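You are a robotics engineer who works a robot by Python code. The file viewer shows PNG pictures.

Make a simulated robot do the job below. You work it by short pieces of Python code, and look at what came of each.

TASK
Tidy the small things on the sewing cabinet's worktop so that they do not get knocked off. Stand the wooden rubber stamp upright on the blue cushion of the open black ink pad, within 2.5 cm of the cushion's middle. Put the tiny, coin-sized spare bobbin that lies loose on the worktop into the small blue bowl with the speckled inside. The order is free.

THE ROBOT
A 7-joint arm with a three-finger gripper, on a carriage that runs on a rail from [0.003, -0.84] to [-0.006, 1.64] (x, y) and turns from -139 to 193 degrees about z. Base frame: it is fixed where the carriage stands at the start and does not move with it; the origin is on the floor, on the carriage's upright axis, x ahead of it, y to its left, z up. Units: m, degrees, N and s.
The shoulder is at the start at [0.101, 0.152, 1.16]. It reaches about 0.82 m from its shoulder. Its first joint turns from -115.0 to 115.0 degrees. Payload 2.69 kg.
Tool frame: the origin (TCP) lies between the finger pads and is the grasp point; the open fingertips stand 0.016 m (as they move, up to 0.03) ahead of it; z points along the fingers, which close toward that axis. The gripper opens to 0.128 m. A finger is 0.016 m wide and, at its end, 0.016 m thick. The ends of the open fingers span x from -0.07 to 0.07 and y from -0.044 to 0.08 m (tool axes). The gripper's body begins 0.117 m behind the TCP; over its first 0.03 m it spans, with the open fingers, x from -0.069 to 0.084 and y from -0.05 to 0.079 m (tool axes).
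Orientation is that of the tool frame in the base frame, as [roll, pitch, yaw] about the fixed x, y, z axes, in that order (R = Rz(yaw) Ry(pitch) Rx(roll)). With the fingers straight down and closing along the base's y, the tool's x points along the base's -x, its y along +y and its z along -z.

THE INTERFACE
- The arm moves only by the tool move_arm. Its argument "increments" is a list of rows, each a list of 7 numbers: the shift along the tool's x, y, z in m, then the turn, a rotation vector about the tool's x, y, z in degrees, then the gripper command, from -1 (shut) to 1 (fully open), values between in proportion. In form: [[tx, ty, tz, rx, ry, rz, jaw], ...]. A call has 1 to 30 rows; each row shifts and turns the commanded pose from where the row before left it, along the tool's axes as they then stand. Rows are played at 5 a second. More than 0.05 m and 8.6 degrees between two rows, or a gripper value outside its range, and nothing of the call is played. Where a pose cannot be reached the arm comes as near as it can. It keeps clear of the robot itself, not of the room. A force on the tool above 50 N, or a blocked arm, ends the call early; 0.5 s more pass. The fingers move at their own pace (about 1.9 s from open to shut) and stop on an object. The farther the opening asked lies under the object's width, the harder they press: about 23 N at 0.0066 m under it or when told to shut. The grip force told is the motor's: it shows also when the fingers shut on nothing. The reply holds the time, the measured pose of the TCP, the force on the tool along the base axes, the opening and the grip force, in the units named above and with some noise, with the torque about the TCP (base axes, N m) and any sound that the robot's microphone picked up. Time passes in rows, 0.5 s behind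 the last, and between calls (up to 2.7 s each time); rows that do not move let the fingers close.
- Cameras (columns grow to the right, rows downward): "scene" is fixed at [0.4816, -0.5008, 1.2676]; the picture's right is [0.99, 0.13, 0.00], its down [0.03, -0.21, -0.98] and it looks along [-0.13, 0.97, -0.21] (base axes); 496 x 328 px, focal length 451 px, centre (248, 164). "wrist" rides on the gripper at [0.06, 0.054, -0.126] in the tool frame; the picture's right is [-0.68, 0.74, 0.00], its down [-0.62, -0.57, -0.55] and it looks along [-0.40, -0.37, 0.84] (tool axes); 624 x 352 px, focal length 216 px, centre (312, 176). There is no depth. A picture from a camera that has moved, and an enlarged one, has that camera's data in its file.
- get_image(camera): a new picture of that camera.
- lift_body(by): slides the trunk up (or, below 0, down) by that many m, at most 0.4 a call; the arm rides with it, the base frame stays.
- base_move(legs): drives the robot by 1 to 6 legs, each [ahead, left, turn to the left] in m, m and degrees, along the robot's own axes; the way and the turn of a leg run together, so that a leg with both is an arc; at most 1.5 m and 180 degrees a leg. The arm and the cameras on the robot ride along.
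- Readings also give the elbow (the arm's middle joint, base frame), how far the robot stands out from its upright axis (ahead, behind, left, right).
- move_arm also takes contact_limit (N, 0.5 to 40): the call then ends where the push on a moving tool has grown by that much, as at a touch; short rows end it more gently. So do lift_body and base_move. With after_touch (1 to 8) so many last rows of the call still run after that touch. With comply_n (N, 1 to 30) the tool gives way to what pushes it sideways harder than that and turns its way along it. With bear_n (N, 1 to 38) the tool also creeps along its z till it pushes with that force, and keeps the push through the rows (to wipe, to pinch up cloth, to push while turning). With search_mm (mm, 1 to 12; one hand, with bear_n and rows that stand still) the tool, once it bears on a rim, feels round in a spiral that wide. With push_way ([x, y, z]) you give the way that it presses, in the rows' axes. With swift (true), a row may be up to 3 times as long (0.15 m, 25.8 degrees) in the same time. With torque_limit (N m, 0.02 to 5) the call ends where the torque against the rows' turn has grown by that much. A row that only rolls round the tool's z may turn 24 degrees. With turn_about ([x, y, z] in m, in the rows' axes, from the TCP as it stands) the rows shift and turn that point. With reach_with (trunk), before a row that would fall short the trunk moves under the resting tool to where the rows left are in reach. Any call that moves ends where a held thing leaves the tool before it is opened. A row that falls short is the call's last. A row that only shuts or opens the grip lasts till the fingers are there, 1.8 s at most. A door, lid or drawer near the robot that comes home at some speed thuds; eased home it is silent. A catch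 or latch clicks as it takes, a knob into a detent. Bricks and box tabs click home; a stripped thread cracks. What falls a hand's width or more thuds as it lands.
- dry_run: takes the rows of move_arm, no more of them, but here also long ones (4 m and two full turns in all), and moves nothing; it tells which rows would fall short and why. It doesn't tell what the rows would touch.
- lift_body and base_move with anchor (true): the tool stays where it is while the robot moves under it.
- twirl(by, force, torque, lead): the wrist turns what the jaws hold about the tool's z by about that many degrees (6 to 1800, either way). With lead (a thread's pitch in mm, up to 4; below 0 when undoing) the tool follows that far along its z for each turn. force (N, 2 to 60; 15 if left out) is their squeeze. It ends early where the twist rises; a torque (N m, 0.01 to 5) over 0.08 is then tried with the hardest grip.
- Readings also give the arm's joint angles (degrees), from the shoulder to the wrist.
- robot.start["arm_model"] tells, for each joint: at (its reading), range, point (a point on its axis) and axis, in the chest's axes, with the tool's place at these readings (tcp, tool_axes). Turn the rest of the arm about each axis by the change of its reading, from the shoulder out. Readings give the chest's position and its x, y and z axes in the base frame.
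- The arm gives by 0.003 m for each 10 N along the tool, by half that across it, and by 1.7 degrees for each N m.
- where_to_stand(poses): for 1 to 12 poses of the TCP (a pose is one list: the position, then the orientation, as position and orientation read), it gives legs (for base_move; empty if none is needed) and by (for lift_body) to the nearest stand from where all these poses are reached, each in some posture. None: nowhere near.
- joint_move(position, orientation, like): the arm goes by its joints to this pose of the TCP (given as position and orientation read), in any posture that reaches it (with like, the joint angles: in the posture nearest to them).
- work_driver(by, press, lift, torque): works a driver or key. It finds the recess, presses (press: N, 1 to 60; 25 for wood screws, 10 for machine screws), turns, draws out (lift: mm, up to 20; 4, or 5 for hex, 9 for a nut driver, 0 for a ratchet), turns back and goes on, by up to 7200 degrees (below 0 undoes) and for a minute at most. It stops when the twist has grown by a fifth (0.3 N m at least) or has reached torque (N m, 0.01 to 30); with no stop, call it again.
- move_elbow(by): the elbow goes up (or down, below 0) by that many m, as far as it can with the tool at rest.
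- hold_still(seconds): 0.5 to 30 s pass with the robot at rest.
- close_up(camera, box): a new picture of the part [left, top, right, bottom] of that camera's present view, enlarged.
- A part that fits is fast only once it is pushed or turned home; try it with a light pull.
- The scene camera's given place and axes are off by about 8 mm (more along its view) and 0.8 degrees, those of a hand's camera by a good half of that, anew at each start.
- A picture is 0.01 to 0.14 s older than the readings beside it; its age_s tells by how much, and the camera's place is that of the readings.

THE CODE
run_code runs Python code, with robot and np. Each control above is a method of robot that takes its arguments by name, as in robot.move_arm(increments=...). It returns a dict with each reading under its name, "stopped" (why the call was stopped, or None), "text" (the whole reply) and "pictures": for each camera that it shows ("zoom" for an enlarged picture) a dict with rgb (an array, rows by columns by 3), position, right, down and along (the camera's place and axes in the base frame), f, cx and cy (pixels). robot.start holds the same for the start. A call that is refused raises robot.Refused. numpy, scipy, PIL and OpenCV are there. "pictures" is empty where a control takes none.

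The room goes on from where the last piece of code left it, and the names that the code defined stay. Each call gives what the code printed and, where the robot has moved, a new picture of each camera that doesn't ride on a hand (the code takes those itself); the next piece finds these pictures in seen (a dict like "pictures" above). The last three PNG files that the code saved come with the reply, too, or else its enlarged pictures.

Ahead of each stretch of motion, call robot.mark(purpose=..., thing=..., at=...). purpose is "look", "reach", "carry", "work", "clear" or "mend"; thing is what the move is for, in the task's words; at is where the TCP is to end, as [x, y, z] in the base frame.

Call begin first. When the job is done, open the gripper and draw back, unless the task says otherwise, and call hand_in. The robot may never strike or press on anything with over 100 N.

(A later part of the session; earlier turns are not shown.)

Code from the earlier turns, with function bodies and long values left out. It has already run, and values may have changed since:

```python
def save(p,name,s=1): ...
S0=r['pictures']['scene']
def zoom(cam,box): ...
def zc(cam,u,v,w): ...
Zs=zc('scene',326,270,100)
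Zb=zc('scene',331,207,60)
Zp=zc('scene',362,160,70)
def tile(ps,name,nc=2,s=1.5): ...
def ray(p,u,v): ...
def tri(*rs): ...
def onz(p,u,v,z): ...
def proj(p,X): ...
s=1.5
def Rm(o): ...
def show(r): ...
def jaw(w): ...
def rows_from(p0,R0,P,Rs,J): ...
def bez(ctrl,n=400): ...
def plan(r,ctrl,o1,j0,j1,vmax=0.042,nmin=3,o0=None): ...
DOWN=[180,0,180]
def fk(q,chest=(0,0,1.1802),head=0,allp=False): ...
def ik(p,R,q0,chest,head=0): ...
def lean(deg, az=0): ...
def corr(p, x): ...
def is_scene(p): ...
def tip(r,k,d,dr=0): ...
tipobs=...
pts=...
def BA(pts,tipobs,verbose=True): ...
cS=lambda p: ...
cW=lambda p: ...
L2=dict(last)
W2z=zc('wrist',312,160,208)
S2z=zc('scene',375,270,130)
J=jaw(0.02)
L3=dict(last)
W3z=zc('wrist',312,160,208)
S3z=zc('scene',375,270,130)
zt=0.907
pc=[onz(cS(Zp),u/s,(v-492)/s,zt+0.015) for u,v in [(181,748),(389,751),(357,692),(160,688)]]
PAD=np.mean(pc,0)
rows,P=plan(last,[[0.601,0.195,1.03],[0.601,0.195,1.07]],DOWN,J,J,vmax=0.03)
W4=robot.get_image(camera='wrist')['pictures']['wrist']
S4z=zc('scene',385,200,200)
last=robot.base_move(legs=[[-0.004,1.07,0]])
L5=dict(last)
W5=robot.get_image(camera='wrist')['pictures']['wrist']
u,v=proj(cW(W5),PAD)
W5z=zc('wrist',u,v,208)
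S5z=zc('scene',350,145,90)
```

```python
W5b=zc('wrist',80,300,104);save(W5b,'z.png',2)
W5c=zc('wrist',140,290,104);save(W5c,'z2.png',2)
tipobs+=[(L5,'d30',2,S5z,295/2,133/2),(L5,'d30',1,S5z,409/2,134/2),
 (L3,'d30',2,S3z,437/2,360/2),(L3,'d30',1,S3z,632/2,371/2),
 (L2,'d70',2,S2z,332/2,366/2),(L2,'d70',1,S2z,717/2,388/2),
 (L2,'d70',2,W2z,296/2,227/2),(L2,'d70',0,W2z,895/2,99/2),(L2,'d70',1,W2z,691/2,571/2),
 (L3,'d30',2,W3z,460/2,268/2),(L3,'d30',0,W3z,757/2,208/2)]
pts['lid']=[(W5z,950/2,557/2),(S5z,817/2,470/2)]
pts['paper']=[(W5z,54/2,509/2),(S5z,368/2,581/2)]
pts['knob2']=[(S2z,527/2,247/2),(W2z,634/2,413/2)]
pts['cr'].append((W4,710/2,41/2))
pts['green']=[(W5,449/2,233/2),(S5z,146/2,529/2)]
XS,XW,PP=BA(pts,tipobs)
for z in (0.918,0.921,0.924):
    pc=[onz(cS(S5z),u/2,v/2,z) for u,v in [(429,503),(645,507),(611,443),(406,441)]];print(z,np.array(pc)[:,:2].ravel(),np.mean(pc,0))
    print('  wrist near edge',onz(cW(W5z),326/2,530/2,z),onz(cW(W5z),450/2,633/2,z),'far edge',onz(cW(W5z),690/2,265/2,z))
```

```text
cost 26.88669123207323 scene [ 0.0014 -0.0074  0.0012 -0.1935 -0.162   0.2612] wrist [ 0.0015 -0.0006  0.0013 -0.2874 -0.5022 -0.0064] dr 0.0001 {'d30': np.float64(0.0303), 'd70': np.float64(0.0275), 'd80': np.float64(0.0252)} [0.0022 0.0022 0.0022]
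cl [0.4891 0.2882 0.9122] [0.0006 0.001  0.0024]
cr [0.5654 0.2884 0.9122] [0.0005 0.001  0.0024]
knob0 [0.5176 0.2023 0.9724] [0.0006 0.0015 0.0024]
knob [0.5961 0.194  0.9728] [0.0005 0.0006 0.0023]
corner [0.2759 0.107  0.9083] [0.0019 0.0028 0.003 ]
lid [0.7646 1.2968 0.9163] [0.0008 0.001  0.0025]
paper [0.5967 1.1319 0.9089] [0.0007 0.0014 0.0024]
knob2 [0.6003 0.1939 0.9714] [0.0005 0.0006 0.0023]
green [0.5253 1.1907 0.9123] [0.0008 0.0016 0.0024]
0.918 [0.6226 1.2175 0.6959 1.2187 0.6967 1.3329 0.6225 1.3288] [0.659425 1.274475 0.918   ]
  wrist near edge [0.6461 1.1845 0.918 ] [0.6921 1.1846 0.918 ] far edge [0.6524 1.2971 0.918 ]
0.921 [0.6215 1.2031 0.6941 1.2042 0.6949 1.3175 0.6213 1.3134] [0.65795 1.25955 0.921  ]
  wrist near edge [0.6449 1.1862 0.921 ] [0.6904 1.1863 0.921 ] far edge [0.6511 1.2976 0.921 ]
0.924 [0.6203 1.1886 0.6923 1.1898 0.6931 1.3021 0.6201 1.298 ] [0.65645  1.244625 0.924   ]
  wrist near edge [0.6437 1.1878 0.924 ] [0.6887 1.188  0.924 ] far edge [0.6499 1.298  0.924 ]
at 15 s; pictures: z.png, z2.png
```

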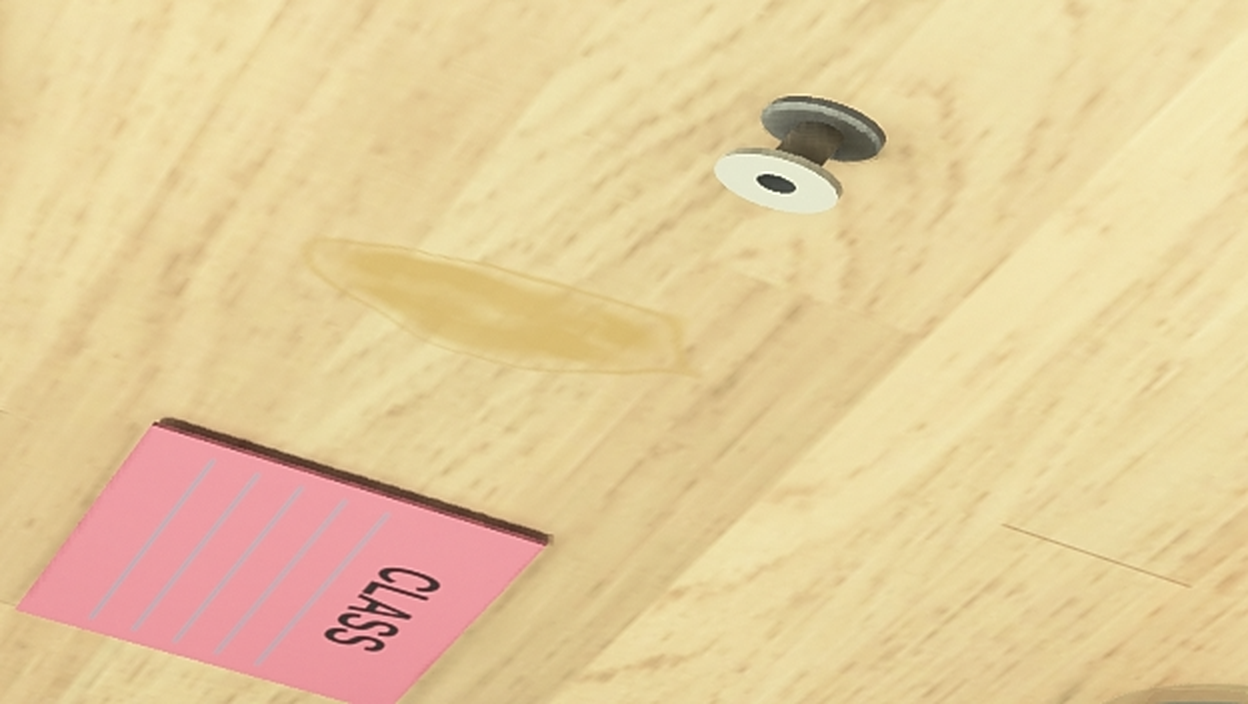

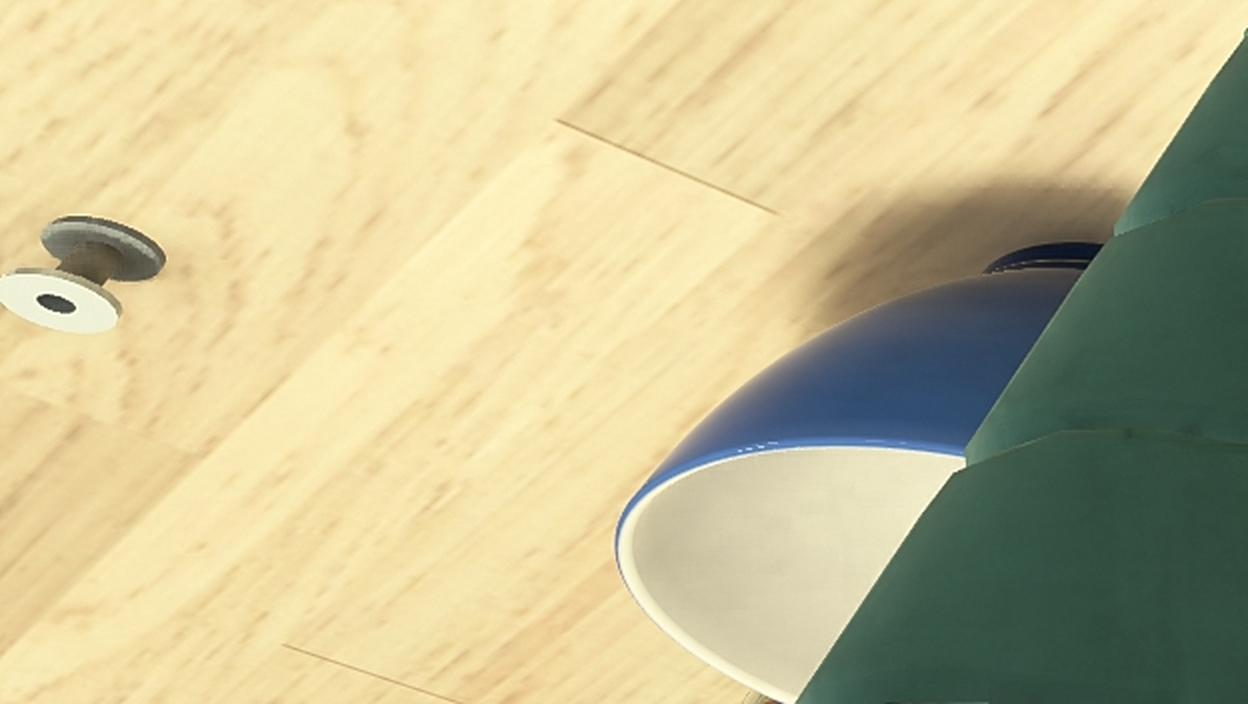

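```python
pts['bob']=[(W5b,776/2,183/2),(Zb,(1117-744)/s,213/s)]
pts['cl'].append((W5b,16/2,608/2))
pts['cfl']=[(W5b,154/2,425/2),(Zs,236/s,17/s)]
pts['cfr']=[(W5b,548/2,546/2),(Zs,508/s,29/s)]
XS,XW,PP=BA(pts,tipobs)
PAD=np.array([0.656,1.243,0.924])
robot.mark(purpose='carry',thing='wooden rubber stamp',at=[0.656,1.243,0.994])
rows,P=plan(last,[[0.645,1.25,1.065],[0.656,1.243,1.05],[0.656,1.243,1.006]],DOWN,J,J,vmax=0.026)
d=robot.dry_run(increments=rows+[[0,0,0.02,0,0,0,J]]);print(d['text'])
if 'every row' in d['text']:
    last=robot.move_arm(increments=rows);show(last)
    L6=dict(last)
    W6z=zc('wrist',312,125,260);save(W6z,'z.png',2)
    S6z=zc('scene',357,147,83);save(S6z,'z2.png',2)
```

```text
cost 27.075503217572123 scene [ 0.0014 -0.0073  0.0014 -0.1922 -0.159   0.2431] wrist [ 0.0014 -0.0005  0.0013 -0.2678 -0.4835  0.0482] dr 0.0001 {'d30': np.float64(0.0303), 'd70': np.float64(0.0274), 'd80': np.float64(0.0252)} [0.0022 0.0022 0.0022]
cl [0.4892 0.2883 0.9122] [0.0005 0.0009 0.0024]
cr [0.5654 0.2885 0.9122] [0.0005 0.0009 0.0024]
knob0 [0.5176 0.2022 0.9724] [0.0006 0.0014 0.0024]
knob [0.5961 0.194  0.9728] [0.0005 0.0006 0.0023]
corner [0.276  0.1071 0.9082] [0.0019 0.0026 0.0029]
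lid [0.7646 1.2968 0.9164] [0.0008 0.0009 0.0025]
paper [0.5967 1.1321 0.9089] [0.0007 0.0011 0.0024]
knob2 [0.6003 0.1939 0.9714] [0.0005 0.0006 0.0023]
green [0.5253 1.1908 0.9122] [0.0008 0.0015 0.0024]
bob [0.5476 0.6423 0.9215] [0.0006 0.0025 0.0023]
cfl [0.4884 0.4156 0.9124] [0.0007 0.0032 0.0025]
cfr [0.5649 0.4158 0.9124] [0.0007 0.0031 0.0025]
every row is in reach
time: 16.9
position: [0.6586, 1.2442, 1.0052]
orientation: [179.9, 0.2, 179.8]
ft_force: [-0.2, 0.5, -0.3]
ft_torque: [-0.01, 0.01, 0.0]
width: 0.03
finger_force: 21.1
joint angles: [-9.2, -6.7, 47.6, 66.3, -21.9, 77.7, -5.7]
elbow: [0.4395, 1.1793, 1.3479]
joints allow a turn about the tool's z of: [200.0, -170.0]
trunk travel left (down, up): [-0.797, 0.193]
robot x, y, heading: [-0.0044, 1.0891, 0.1]
stands out: [0.731, 0.219, 0.761, 2.139]
chest position: [-0.004, 1.0889, 1.1783]
chest axes: [[1.0, 0.003, -0.0001], [-0.003, 1.0, 0.0], [0.0001, 0.0, 1.0]]
at 17 s; pictures: scene, z.png, z2.png
```

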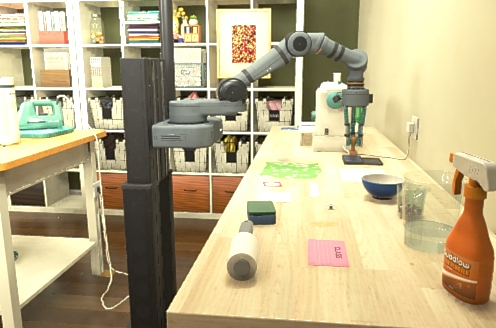

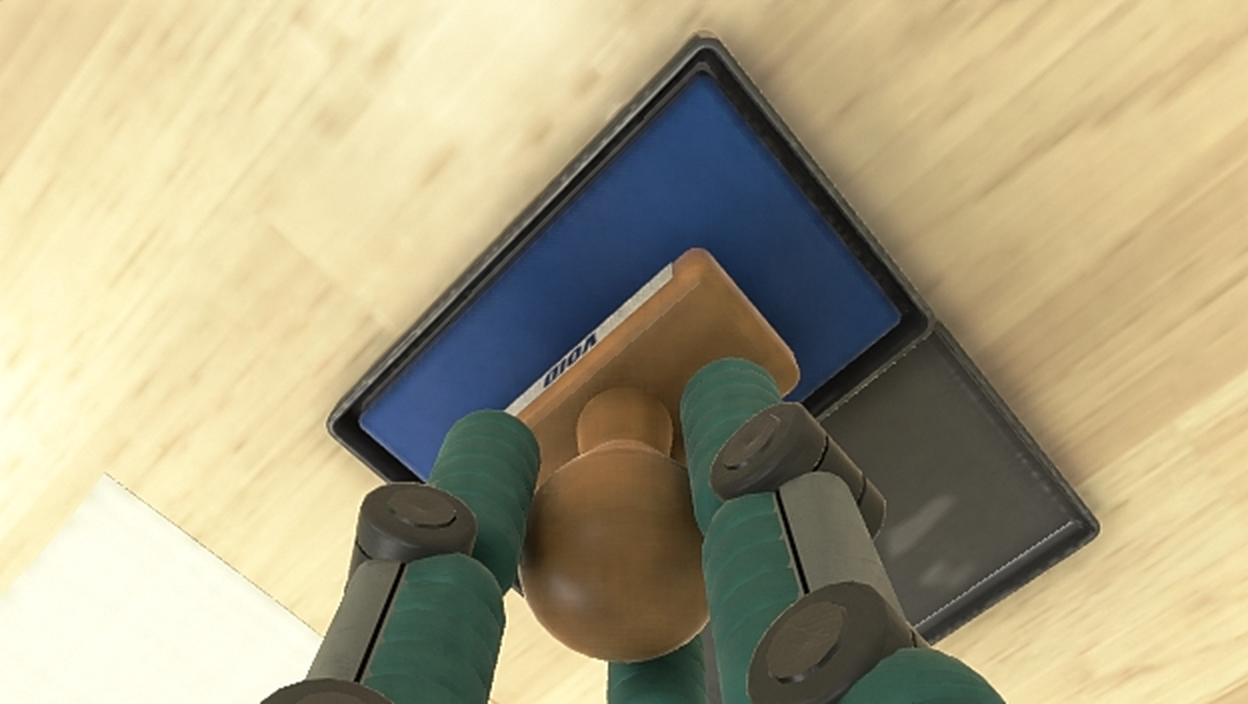

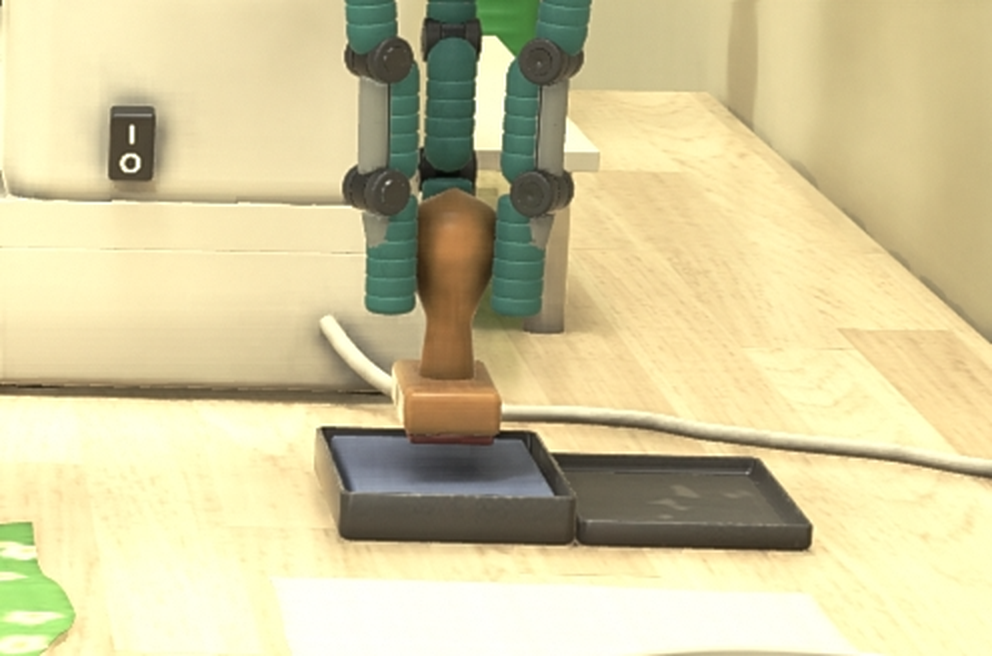

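```python
cc=[onz(cW(W6z),u/2,v/2,0.924) for u,v in [(358,421),(703,68),(902,320)]];print(cc,(cc[0]+cc[2])/2)
c=(cc[0]+cc[2])/2;dxy=c[:2]-np.array(last['position'][:2]);print(dxy)
assert np.linalg.norm(dxy)<0.006
rows=[[-dxy[0]/2,dxy[1]/2,0.004,0,0,0,J],[-dxy[0]/2,dxy[1]/2,0.003,0,0,0,J]]+[[0,0,0.0015,0,0,0,J]]*9
last=robot.move_arm(increments=[list(map(float,r)) for r in rows],contact_limit=2.5);show(last)
W7z=zc('wrist',312,125,260);save(W7z,'z.png',2)
S7z=zc('scene',357,147,83);save(S7z,'z2.png',2)
```

```text
[array([0.6249, 1.1944, 0.924 ]), array([0.6238, 1.2925, 0.924 ]), array([0.6859, 1.2921, 0.924 ])] [0.6554  1.24325 0.924  ]
[-0.0032  -0.00095]
time: 18.9
position: [0.6532, 1.2424, 0.993]
orientation: [179.9, 0.2, 179.8]
ft_force: [-1.2, -0.9, 0.2]
ft_torque: [0.0, 0.01, -0.01]
width: 0.03
finger_force: 20.7
joint angles: [-9.1, -6.9, 47.6, 69.5, -20.5, 73.8, -4.2]
elbow: [0.4395, 1.1793, 1.3479]
joints allow a turn about the tool's z of: [190.0, -170.0]
trunk travel left (down, up): [-0.797, 0.193]
robot x, y, heading: [-0.0044, 1.0891, 0.1]
stands out: [0.727, 0.218, 0.761, 2.139]
chest position: [-0.0042, 1.089, 1.1783]
chest axes: [[1.0, 0.003, 0.0001], [-0.003, 1.0, 0.0], [-0.0001, 0.0, 1.0]]
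stopped in row 7: the force on the tool changed by as much as was asked; the commanded pose now lies on the row's line, as far along as the tool got
at 19 s; pictures: scene, z.png, z2.png
```

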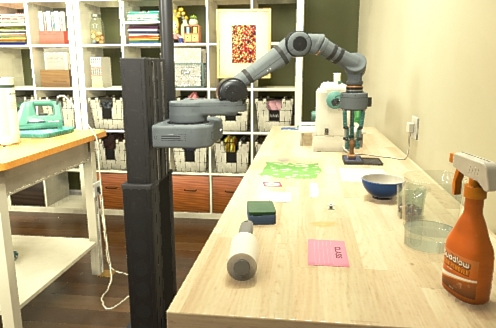

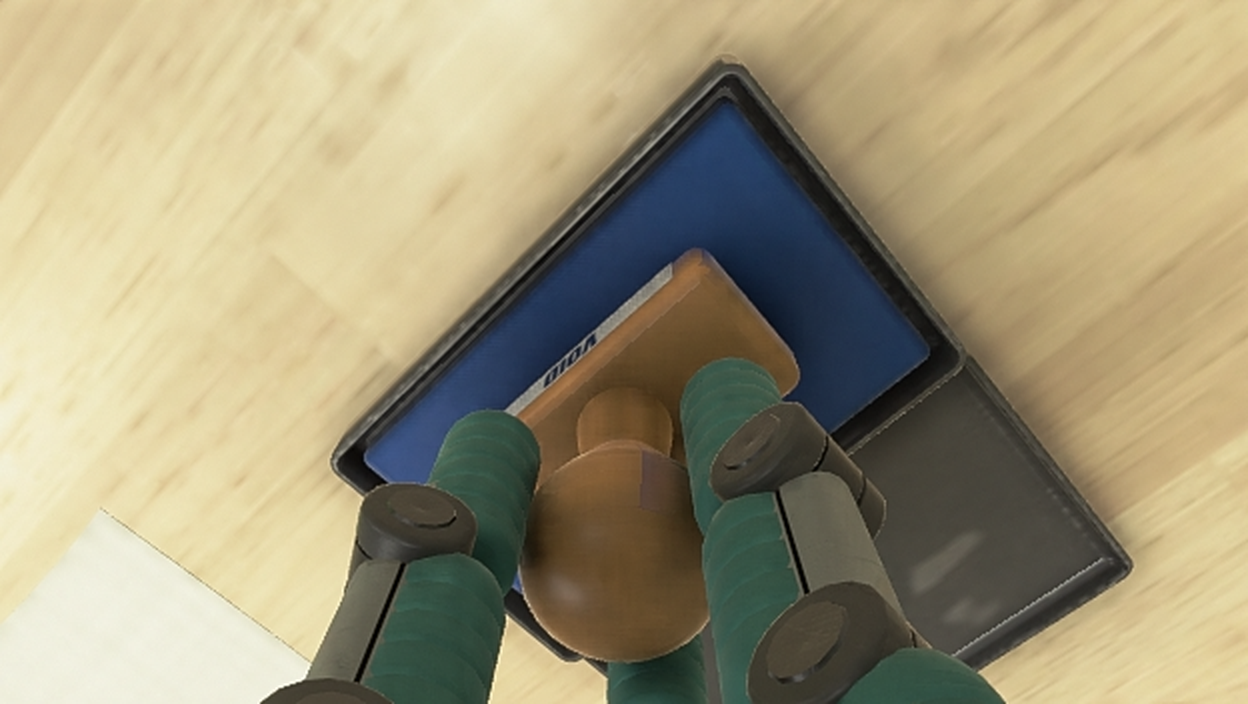

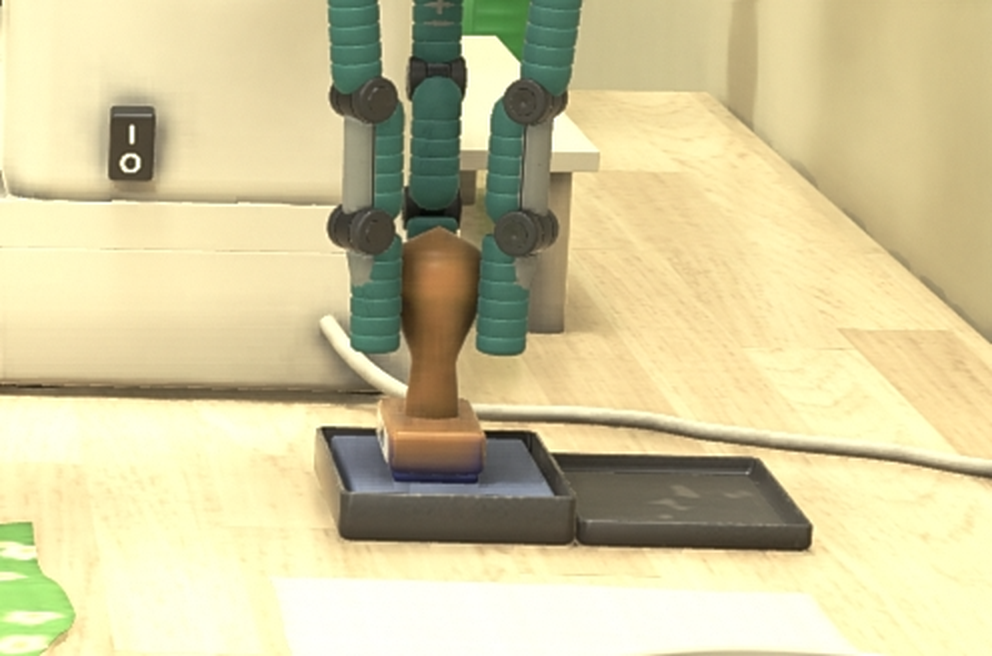

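```python
robot.mark(purpose='clear',thing='wooden rubber stamp',at=[0.653,1.242,1.058])
J=jaw(0.058)
rows=[[0,0,0,0,0,0,J]]+[[0,0,-dz,0,0,0,J] for dz in (0.006,0.016,0.021,0.016,0.006)]
last=robot.move_arm(increments=rows);show(last)
W8z=zc('wrist',312,125,260);save(W8z,'z.png',2)
S8z=zc('scene',357,143,83);save(S8z,'z2.png',2)
```

```text
time: 20.8
position: [0.652, 1.2419, 1.0589]
orientation: [179.8, 0.2, 179.8]
ft_force: [0.2, 0.2, -0.4]
ft_torque: [-0.01, 0.01, -0.02]
width: 0.058
finger_force: 0.0
joint angles: [-9.4, -6.3, 43.7, 60.6, -26.4, 89.7, -10.4]
elbow: [0.4276, 1.1768, 1.3644]
joints allow a turn about the tool's z of: [210.0, -160.0]
trunk travel left (down, up): [-0.797, 0.193]
robot x, y, heading: [-0.0044, 1.0891, 0.1]
stands out: [0.726, 0.219, 0.761, 2.139]
chest position: [-0.0042, 1.0889, 1.1783]
chest axes: [[1.0, 0.003, 0.0001], [-0.003, 1.0, 0.0001], [-0.0001, -0.0001, 1.0]]
at 21 s; pictures: scene, z.png, z2.png
```

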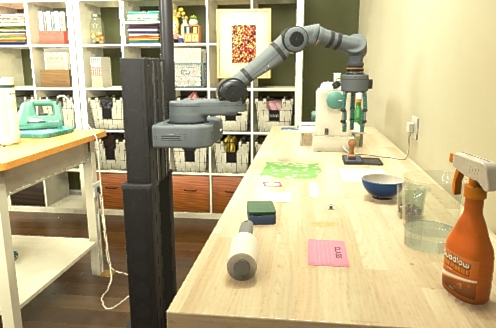

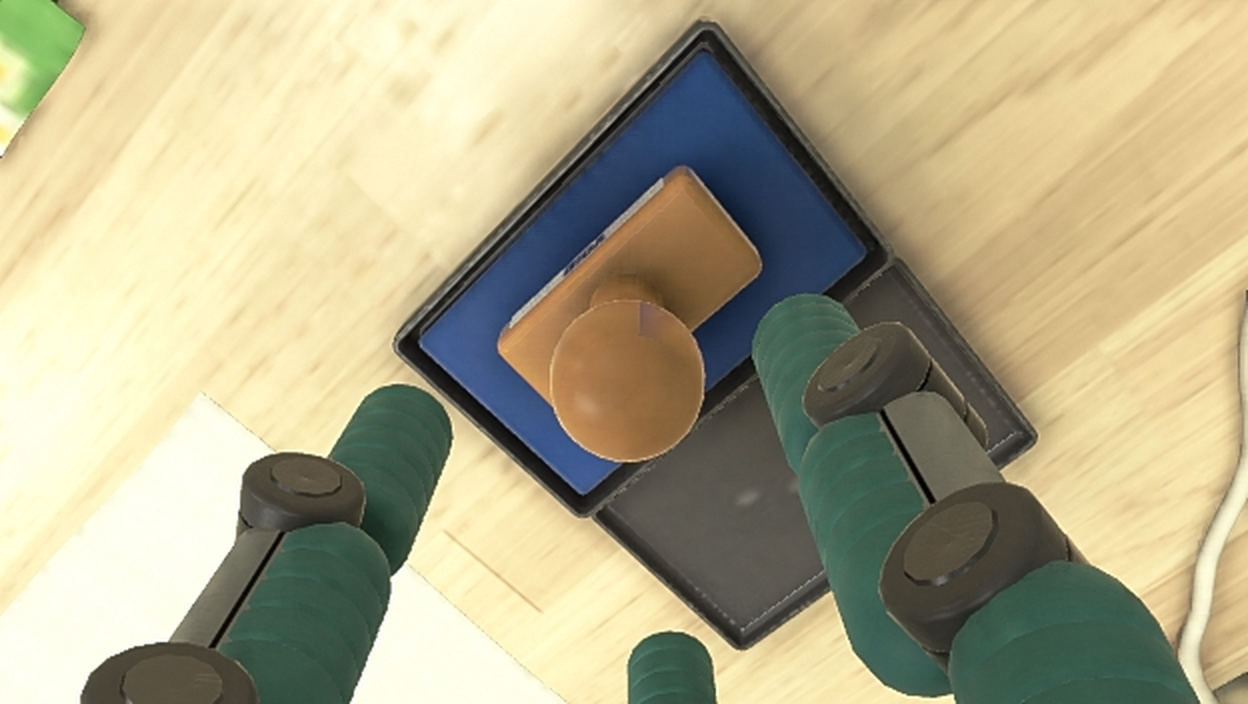

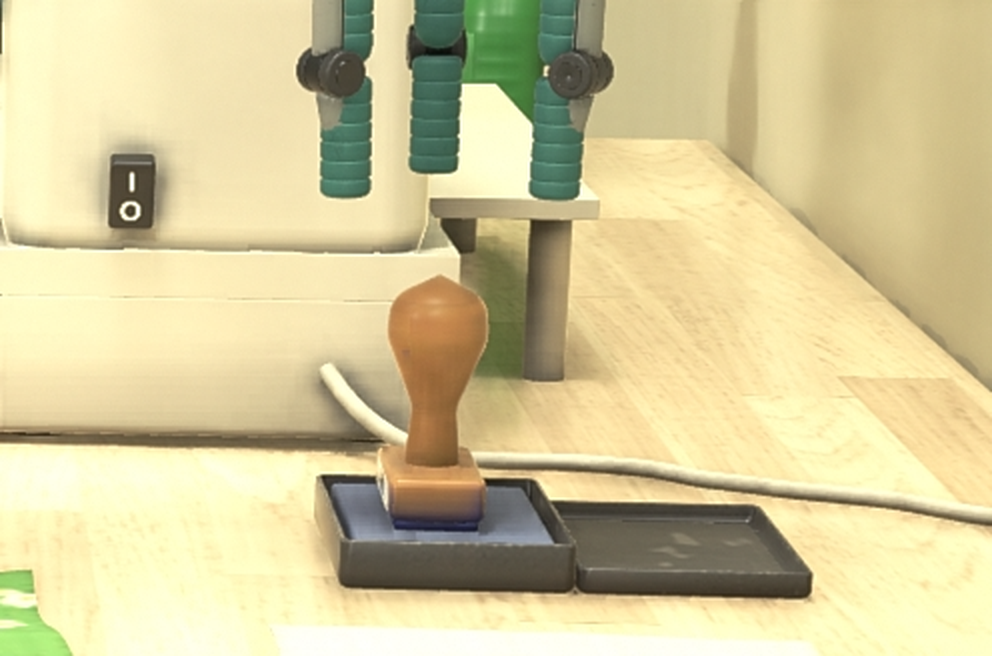

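```python
L8=dict(last)
robot.mark(purpose='reach',thing='spare bobbin',at=[0.5476,0.6423,0.941])
last=robot.base_move(legs=[[0,-0.37,0]]);show(last)
L9=dict(last)
W9=robot.get_image(camera='wrist')['pictures']['wrist'];save(W9,'wrist.png',2)
u,v=proj(cW(W9),PP['bob']);print(u,v);W9z=zc('wrist',max(u,53),v,104);save(W9z,'z.png',2)
S9z=zc('scene',362,195,110);save(S9z,'z2.png',2)
```

```text
time: 23.7
position: [0.6543, 0.8789, 1.0603]
orientation: [179.9, 0.2, 179.8]
ft_force: [-0.5, -0.3, -0.6]
ft_torque: [0.0, 0.02, 0.01]
width: 0.058
finger_force: 0.1
joint angles: [-9.5, -6.3, 43.9, 60.3, -26.6, 90.1, -10.5]
elbow: [0.4292, 0.8128, 1.3608]
trunk travel left (down, up): [-0.797, 0.193]
robot x, y, heading: [-0.0003, 0.7235, 0.1]
stands out: [0.726, 0.218, 1.125, 1.775]
chest position: [-0.0027, 0.726, 1.1797]
chest axes: [[1.0, 0.0015, 0.0003], [-0.0015, 1.0, -0.0001], [-0.0003, 0.0001, 1.0]]
139.5049866253825 169.60302468757143
at 24 s; pictures: scene, wrist.png, z.png, z2.png
```

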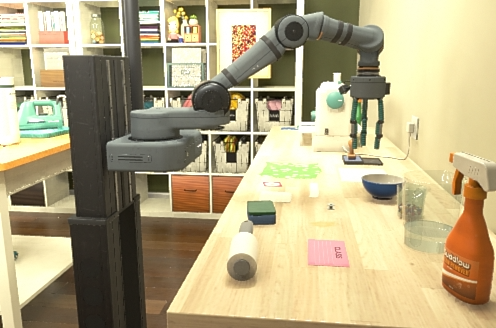

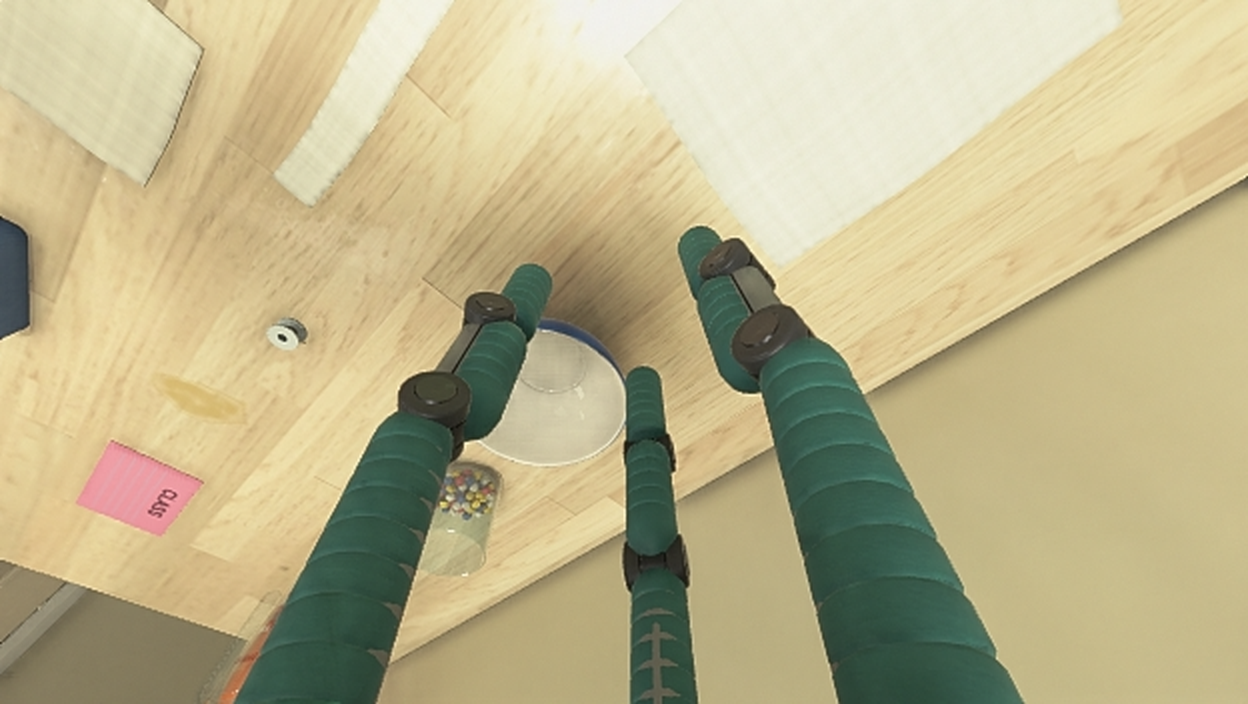

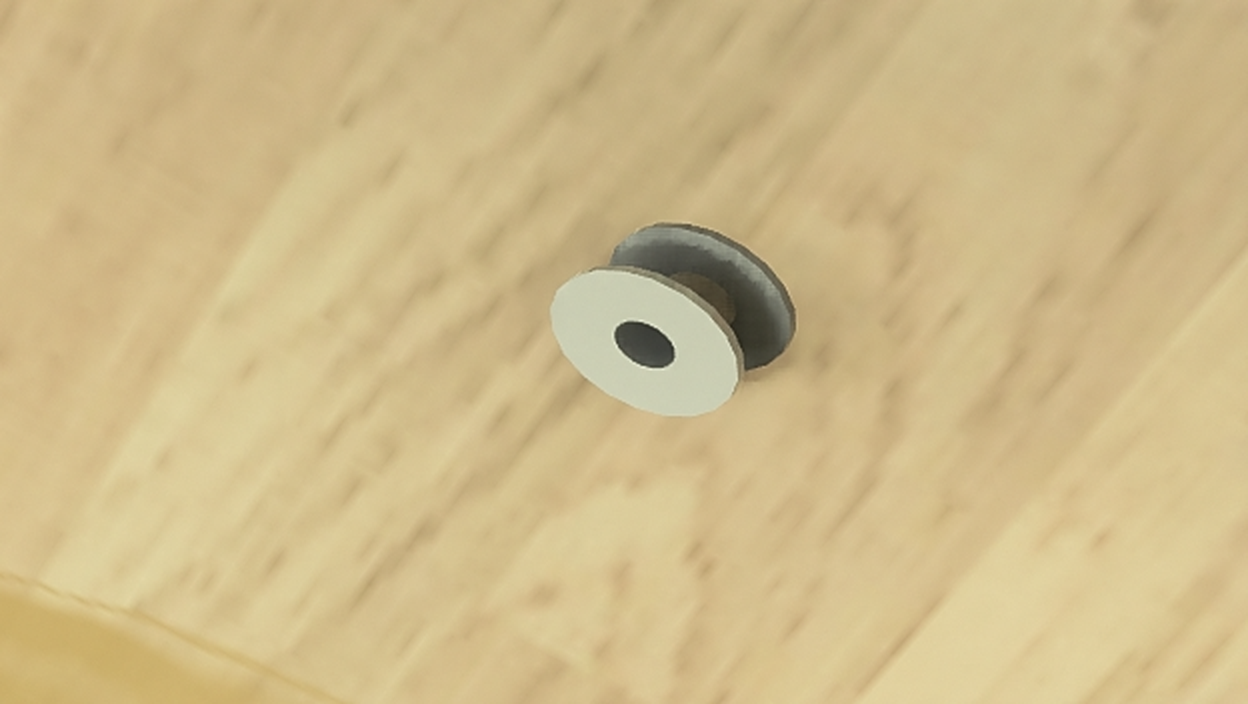

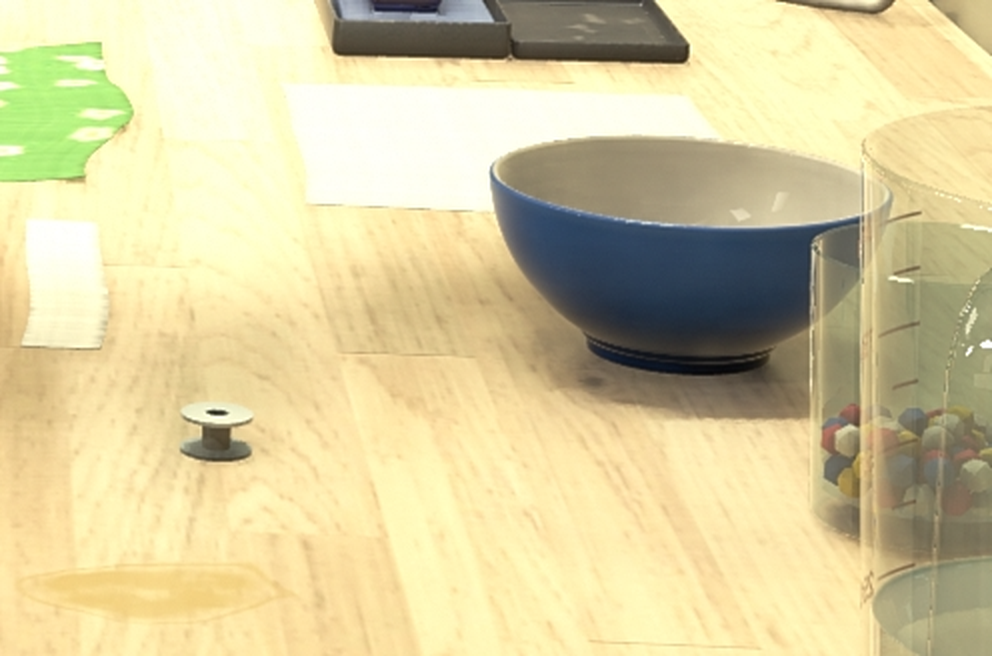

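```python
W9b=zc('wrist',268,205,180);save(W9b,'bowl.png',2)
pts['bob'].append((W9z,644/2,344/2))
XS,XW,PP=BA(pts,tipobs,False);print(PP['bob'],onz(cW(W9z),644/2,344/2,0.9215))
b=PP['bob']
rows,P=plan(last,[[0.57,0.70,1.055],[b[0],b[1],1.04],[b[0],b[1],0.972]],DOWN,J,jaw(0.048));J=jaw(0.048)
d=robot.dry_run(increments=rows+[[0,0,0.035,0,0,0,J]]);print(d['text'])
if 'every row' in d['text']:
    last=robot.move_arm(increments=rows);show(last)
    L10=dict(last)
    W10z=zc('wrist',312,150,180);save(W10z,'z.png',2)
    S10z=zc('scene',331,198,83);save(S10z,'z2.png',2.5)
```

```text
[0.54788878 0.64422068 0.92079615] [0.5486 0.6454 0.9215]
every row is in reach
time: 26.5
position: [0.5497, 0.6428, 0.9725]
orientation: [-179.9, 0.1, 179.7]
ft_force: [1.0, -0.5, -0.7]
ft_torque: [0.03, -0.01, -0.01]
width: 0.048
finger_force: 0.0
joint angles: [10.3, -1.2, 29.0, 113.0, -11.6, 44.0, -20.2]
elbow: [0.3812, 0.6694, 1.4145]
joints allow a turn about the tool's z of: [210.0, -160.0]
trunk travel left (down, up): [-0.797, 0.193]
robot x, y, heading: [-0.0002, 0.7234, 0.1]
stands out: [0.621, 0.219, 1.126, 1.775]
chest position: [-0.0024, 0.7258, 1.1797]
chest axes: [[1.0, 0.0015, -0.0001], [-0.0015, 1.0, -0.0001], [0.0001, 0.0001, 1.0]]
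at 27 s; pictures: scene, bowl.png, z.png, z2.png
```

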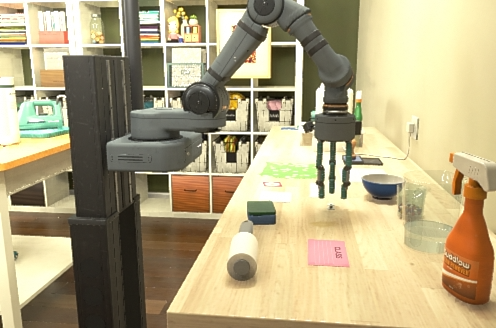

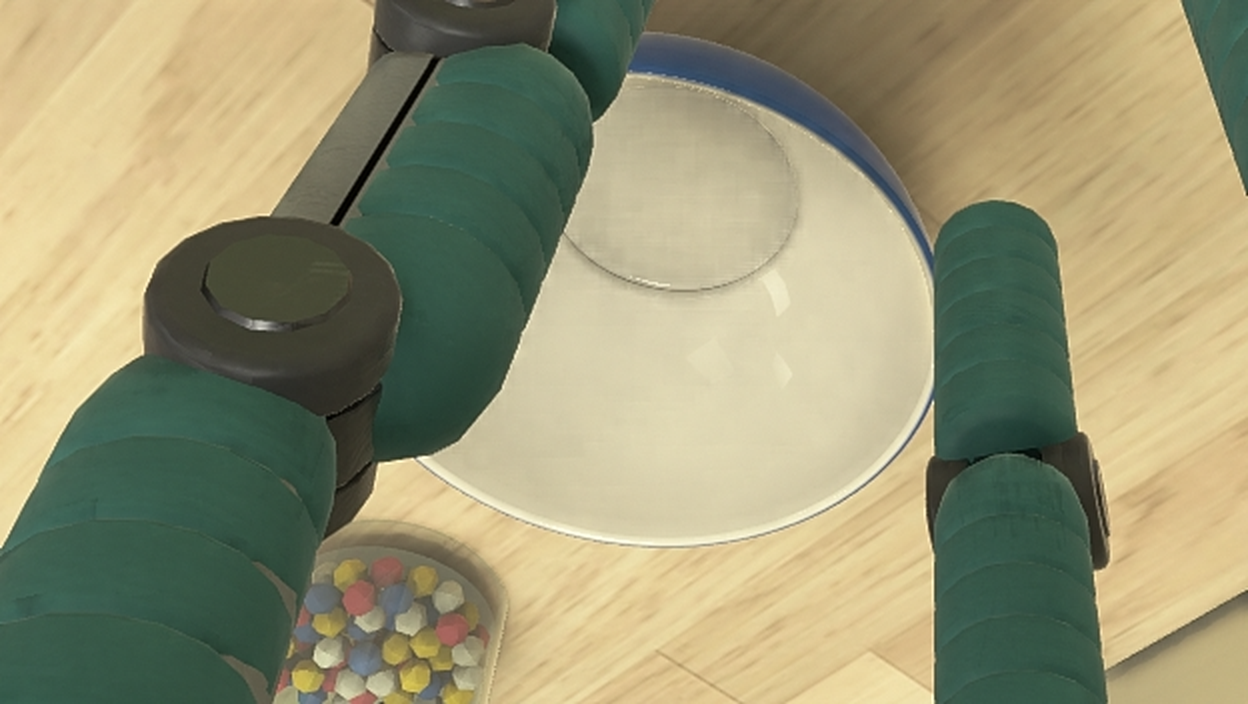

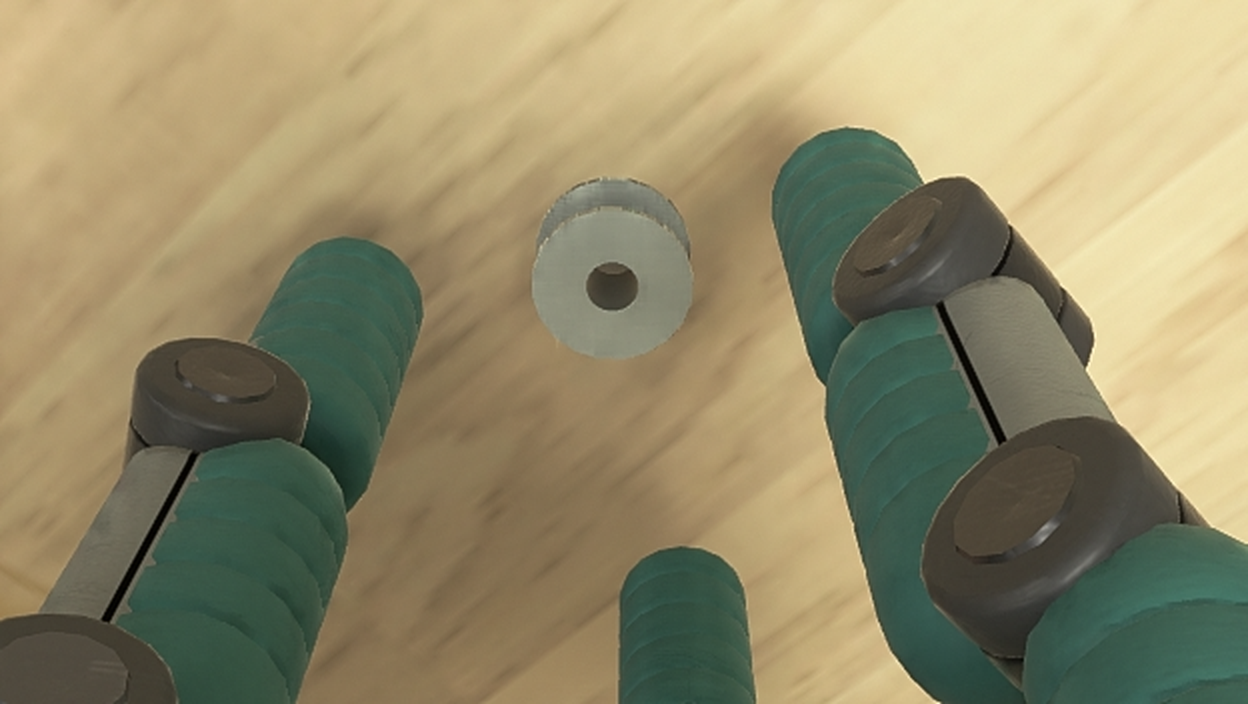

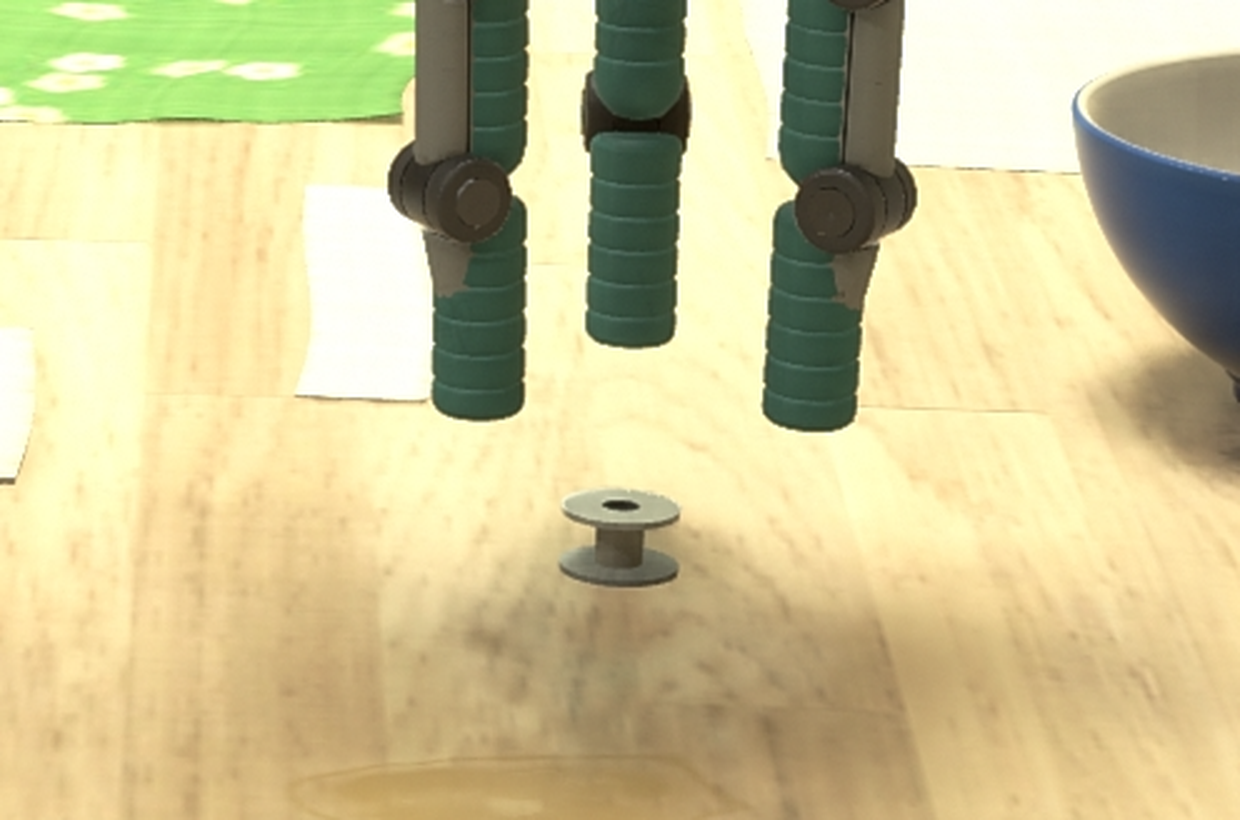

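```python
tipobs+=[(L10,'d48',2,S10z,478/2.5,408/2.5),(L10,'d48',1,S10z,809/2.5,419/2.5),(L10,'d48',0,S10z,630/2.5,336/2.5),
 (L10,'d48',2,W10z,353/2,300/2),(L10,'d48',0,W10z,846/2,198/2),(L10,'d48',1,W10z,683/2,595/2)]
pts['bob']+=[(W10z,612/2,285/2),(S10z,620/2.5,506/2.5)]
XS,XW,PP=BA(pts,tipobs)
print('local',tri(ray(cW(W10z),612/2,285/2),ray(cS(S10z),620/2.5,506/2.5)))
T=[tri(ray(cW(W10z),a/2,b_/2),ray(cS(S10z),c/2.5,d/2.5)) for a,b_,c,d in [(353,300,478,408),(846,198,630,336),(683,595,809,419)]];print(T,np.mean([t_[0] for t_ in T],0))
# bowl
def circ(P):
    P=np.array(P)[:,:2];A=np.c_[2*P,np.ones(len(P))];x=np.linalg.lstsq(A,(P**2).sum(1),rcond=None)[0];return x[:2].round(4),np.sqrt(x[2]+x[:2]@x[:2]).round(4)
for z in (0.960,0.963,0.966):
    print(z,circ([onz(cW(W9b),u/2,v/2,z) for u,v in [(415,460),(520,524),(660,548),(800,521),(900,452),(935,390),(915,240),(850,152),(750,94),(640,70)]]),circ([onz(cS(S9z),u/2,v/2,z) for u,v in [(490,172),(892,198),(660,136),(715,227)]]))
for z in (0.914,0.917,0.920):
    print(z,circ([onz(cW(W9b),u/2,v/2,z) for u,v in [(566,235),(620,278),(690,291),(760,268),(798,200),(780,135),(730,98)]]))
```

```text
cost 30.33083481400799 scene [ 0.0014 -0.0081  0.0003 -0.1992 -0.1685  0.2888] wrist [ 1.300e-03 -1.000e-04  3.000e-04 -1.996e-01 -4.758e-01  3.200e-02] dr 0.0002 {'d30': np.float64(0.03), 'd48': np.float64(0.0292), 'd70': np.float64(0.0271), 'd80': np.float64(0.0248)} [0.002 0.002 0.002 0.002]
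cl [0.4889 0.2886 0.9123] [0.0005 0.0008 0.0022]
cr [0.5653 0.2889 0.9123] [0.0005 0.0008 0.0022]
knob0 [0.5175 0.2025 0.9726] [0.0006 0.0013 0.0022]
knob [0.5961 0.194  0.9731] [0.0005 0.0006 0.0021]
corner [0.2754 0.1073 0.9085] [0.0018 0.0026 0.0027]
lid [0.7646 1.2971 0.9165] [0.0008 0.0009 0.0023]
paper [0.5965 1.1319 0.9092] [0.0006 0.001  0.0022]
knob2 [0.6002 0.1938 0.9717] [0.0005 0.0006 0.0021]
green [0.525  1.1907 0.9126] [0.0008 0.0015 0.0022]
bob [0.5475 0.643  0.9215] [0.0004 0.0006 0.002 ]
cfl [0.4882 0.4156 0.9128] [0.0007 0.0028 0.0023]
cfr [0.5648 0.4158 0.9127] [0.0006 0.0028 0.0023]
local (array([0.5474, 0.6427, 0.9216]), [0.0001, 0.0001])
[(array([0.522 , 0.6268, 0.9432]), [0.0001, 0.0001]), (array([0.5501, 0.6751, 0.9432]), [0.0003, 0.0003]), (array([0.5778, 0.6268, 0.9432]), [0.0002, 0.0002])] [0.54996667 0.6429     0.9432    ]
0.96 (array([0.6971, 0.7603]), np.float64(0.0606)) (array([0.6991, 0.7828]), np.float64(0.0599))
0.963 (array([0.6958, 0.7626]), np.float64(0.0598)) (array([0.697 , 0.7707]), np.float64(0.0594))
0.966 (array([0.6944, 0.7649]), np.float64(0.059)) (array([0.6949, 0.7585]), np.float64(0.0588))
0.914 (array([0.6964, 0.7625]), np.float64(0.0281))
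0.917 (array([0.6954, 0.7644]), np.float64(0.0278))
0.92 (array([0.6942, 0.7663]), np.float64(0.0275))
at 27 s; pictures: none, as the robot has not moved
```

```python
robot.mark(purpose='reach',thing='spare bobbin',at=[0.5474,0.6428,0.941])
J=jaw(0.038)
rows=[[0.0008,0,0.011,0,0,0,jaw(0.045)],[0.0008,0,0.011,0,0,0,jaw(0.0415)],[0,0,0.0055,0,0,0,J],[0,0,0.0025,0,0,0,J],[0,0,0.0013,0,0,0,J]]
last=robot.move_arm(increments=rows,contact_limit=3);show(last)
L11=dict(last)
W11z=zc('wrist',312,155,150);save(W11z,'z.png',2)
S11z=zc('scene',331,198,83);save(S11z,'z2.png',2.5)
```

```text
time: 28.3
position: [0.5481, 0.6426, 0.9401]
orientation: [-179.9, 0.1, 179.7]
ft_force: [0.3, -0.7, 1.5]
ft_torque: [0.03, 0.03, -0.03]
width: 0.038
finger_force: 0.1
joint angles: [10.1, -0.7, 33.4, 115.1, -9.5, 36.4, -18.3]
elbow: [0.3987, 0.6692, 1.3991]
joints allow a turn about the tool's z of: [210.0, -160.0]
trunk travel left (down, up): [-0.797, 0.193]
robot x, y, heading: [-0.0002, 0.7234, 0.1]
stands out: [0.619, 0.219, 1.126, 1.775]
chest position: [-0.0026, 0.7257, 1.1798]
chest axes: [[1.0, 0.0015, 0.0001], [-0.0015, 1.0, 0.0], [-0.0001, 0.0, 1.0]]
at 28 s; pictures: scene, z.png, z2.png
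```

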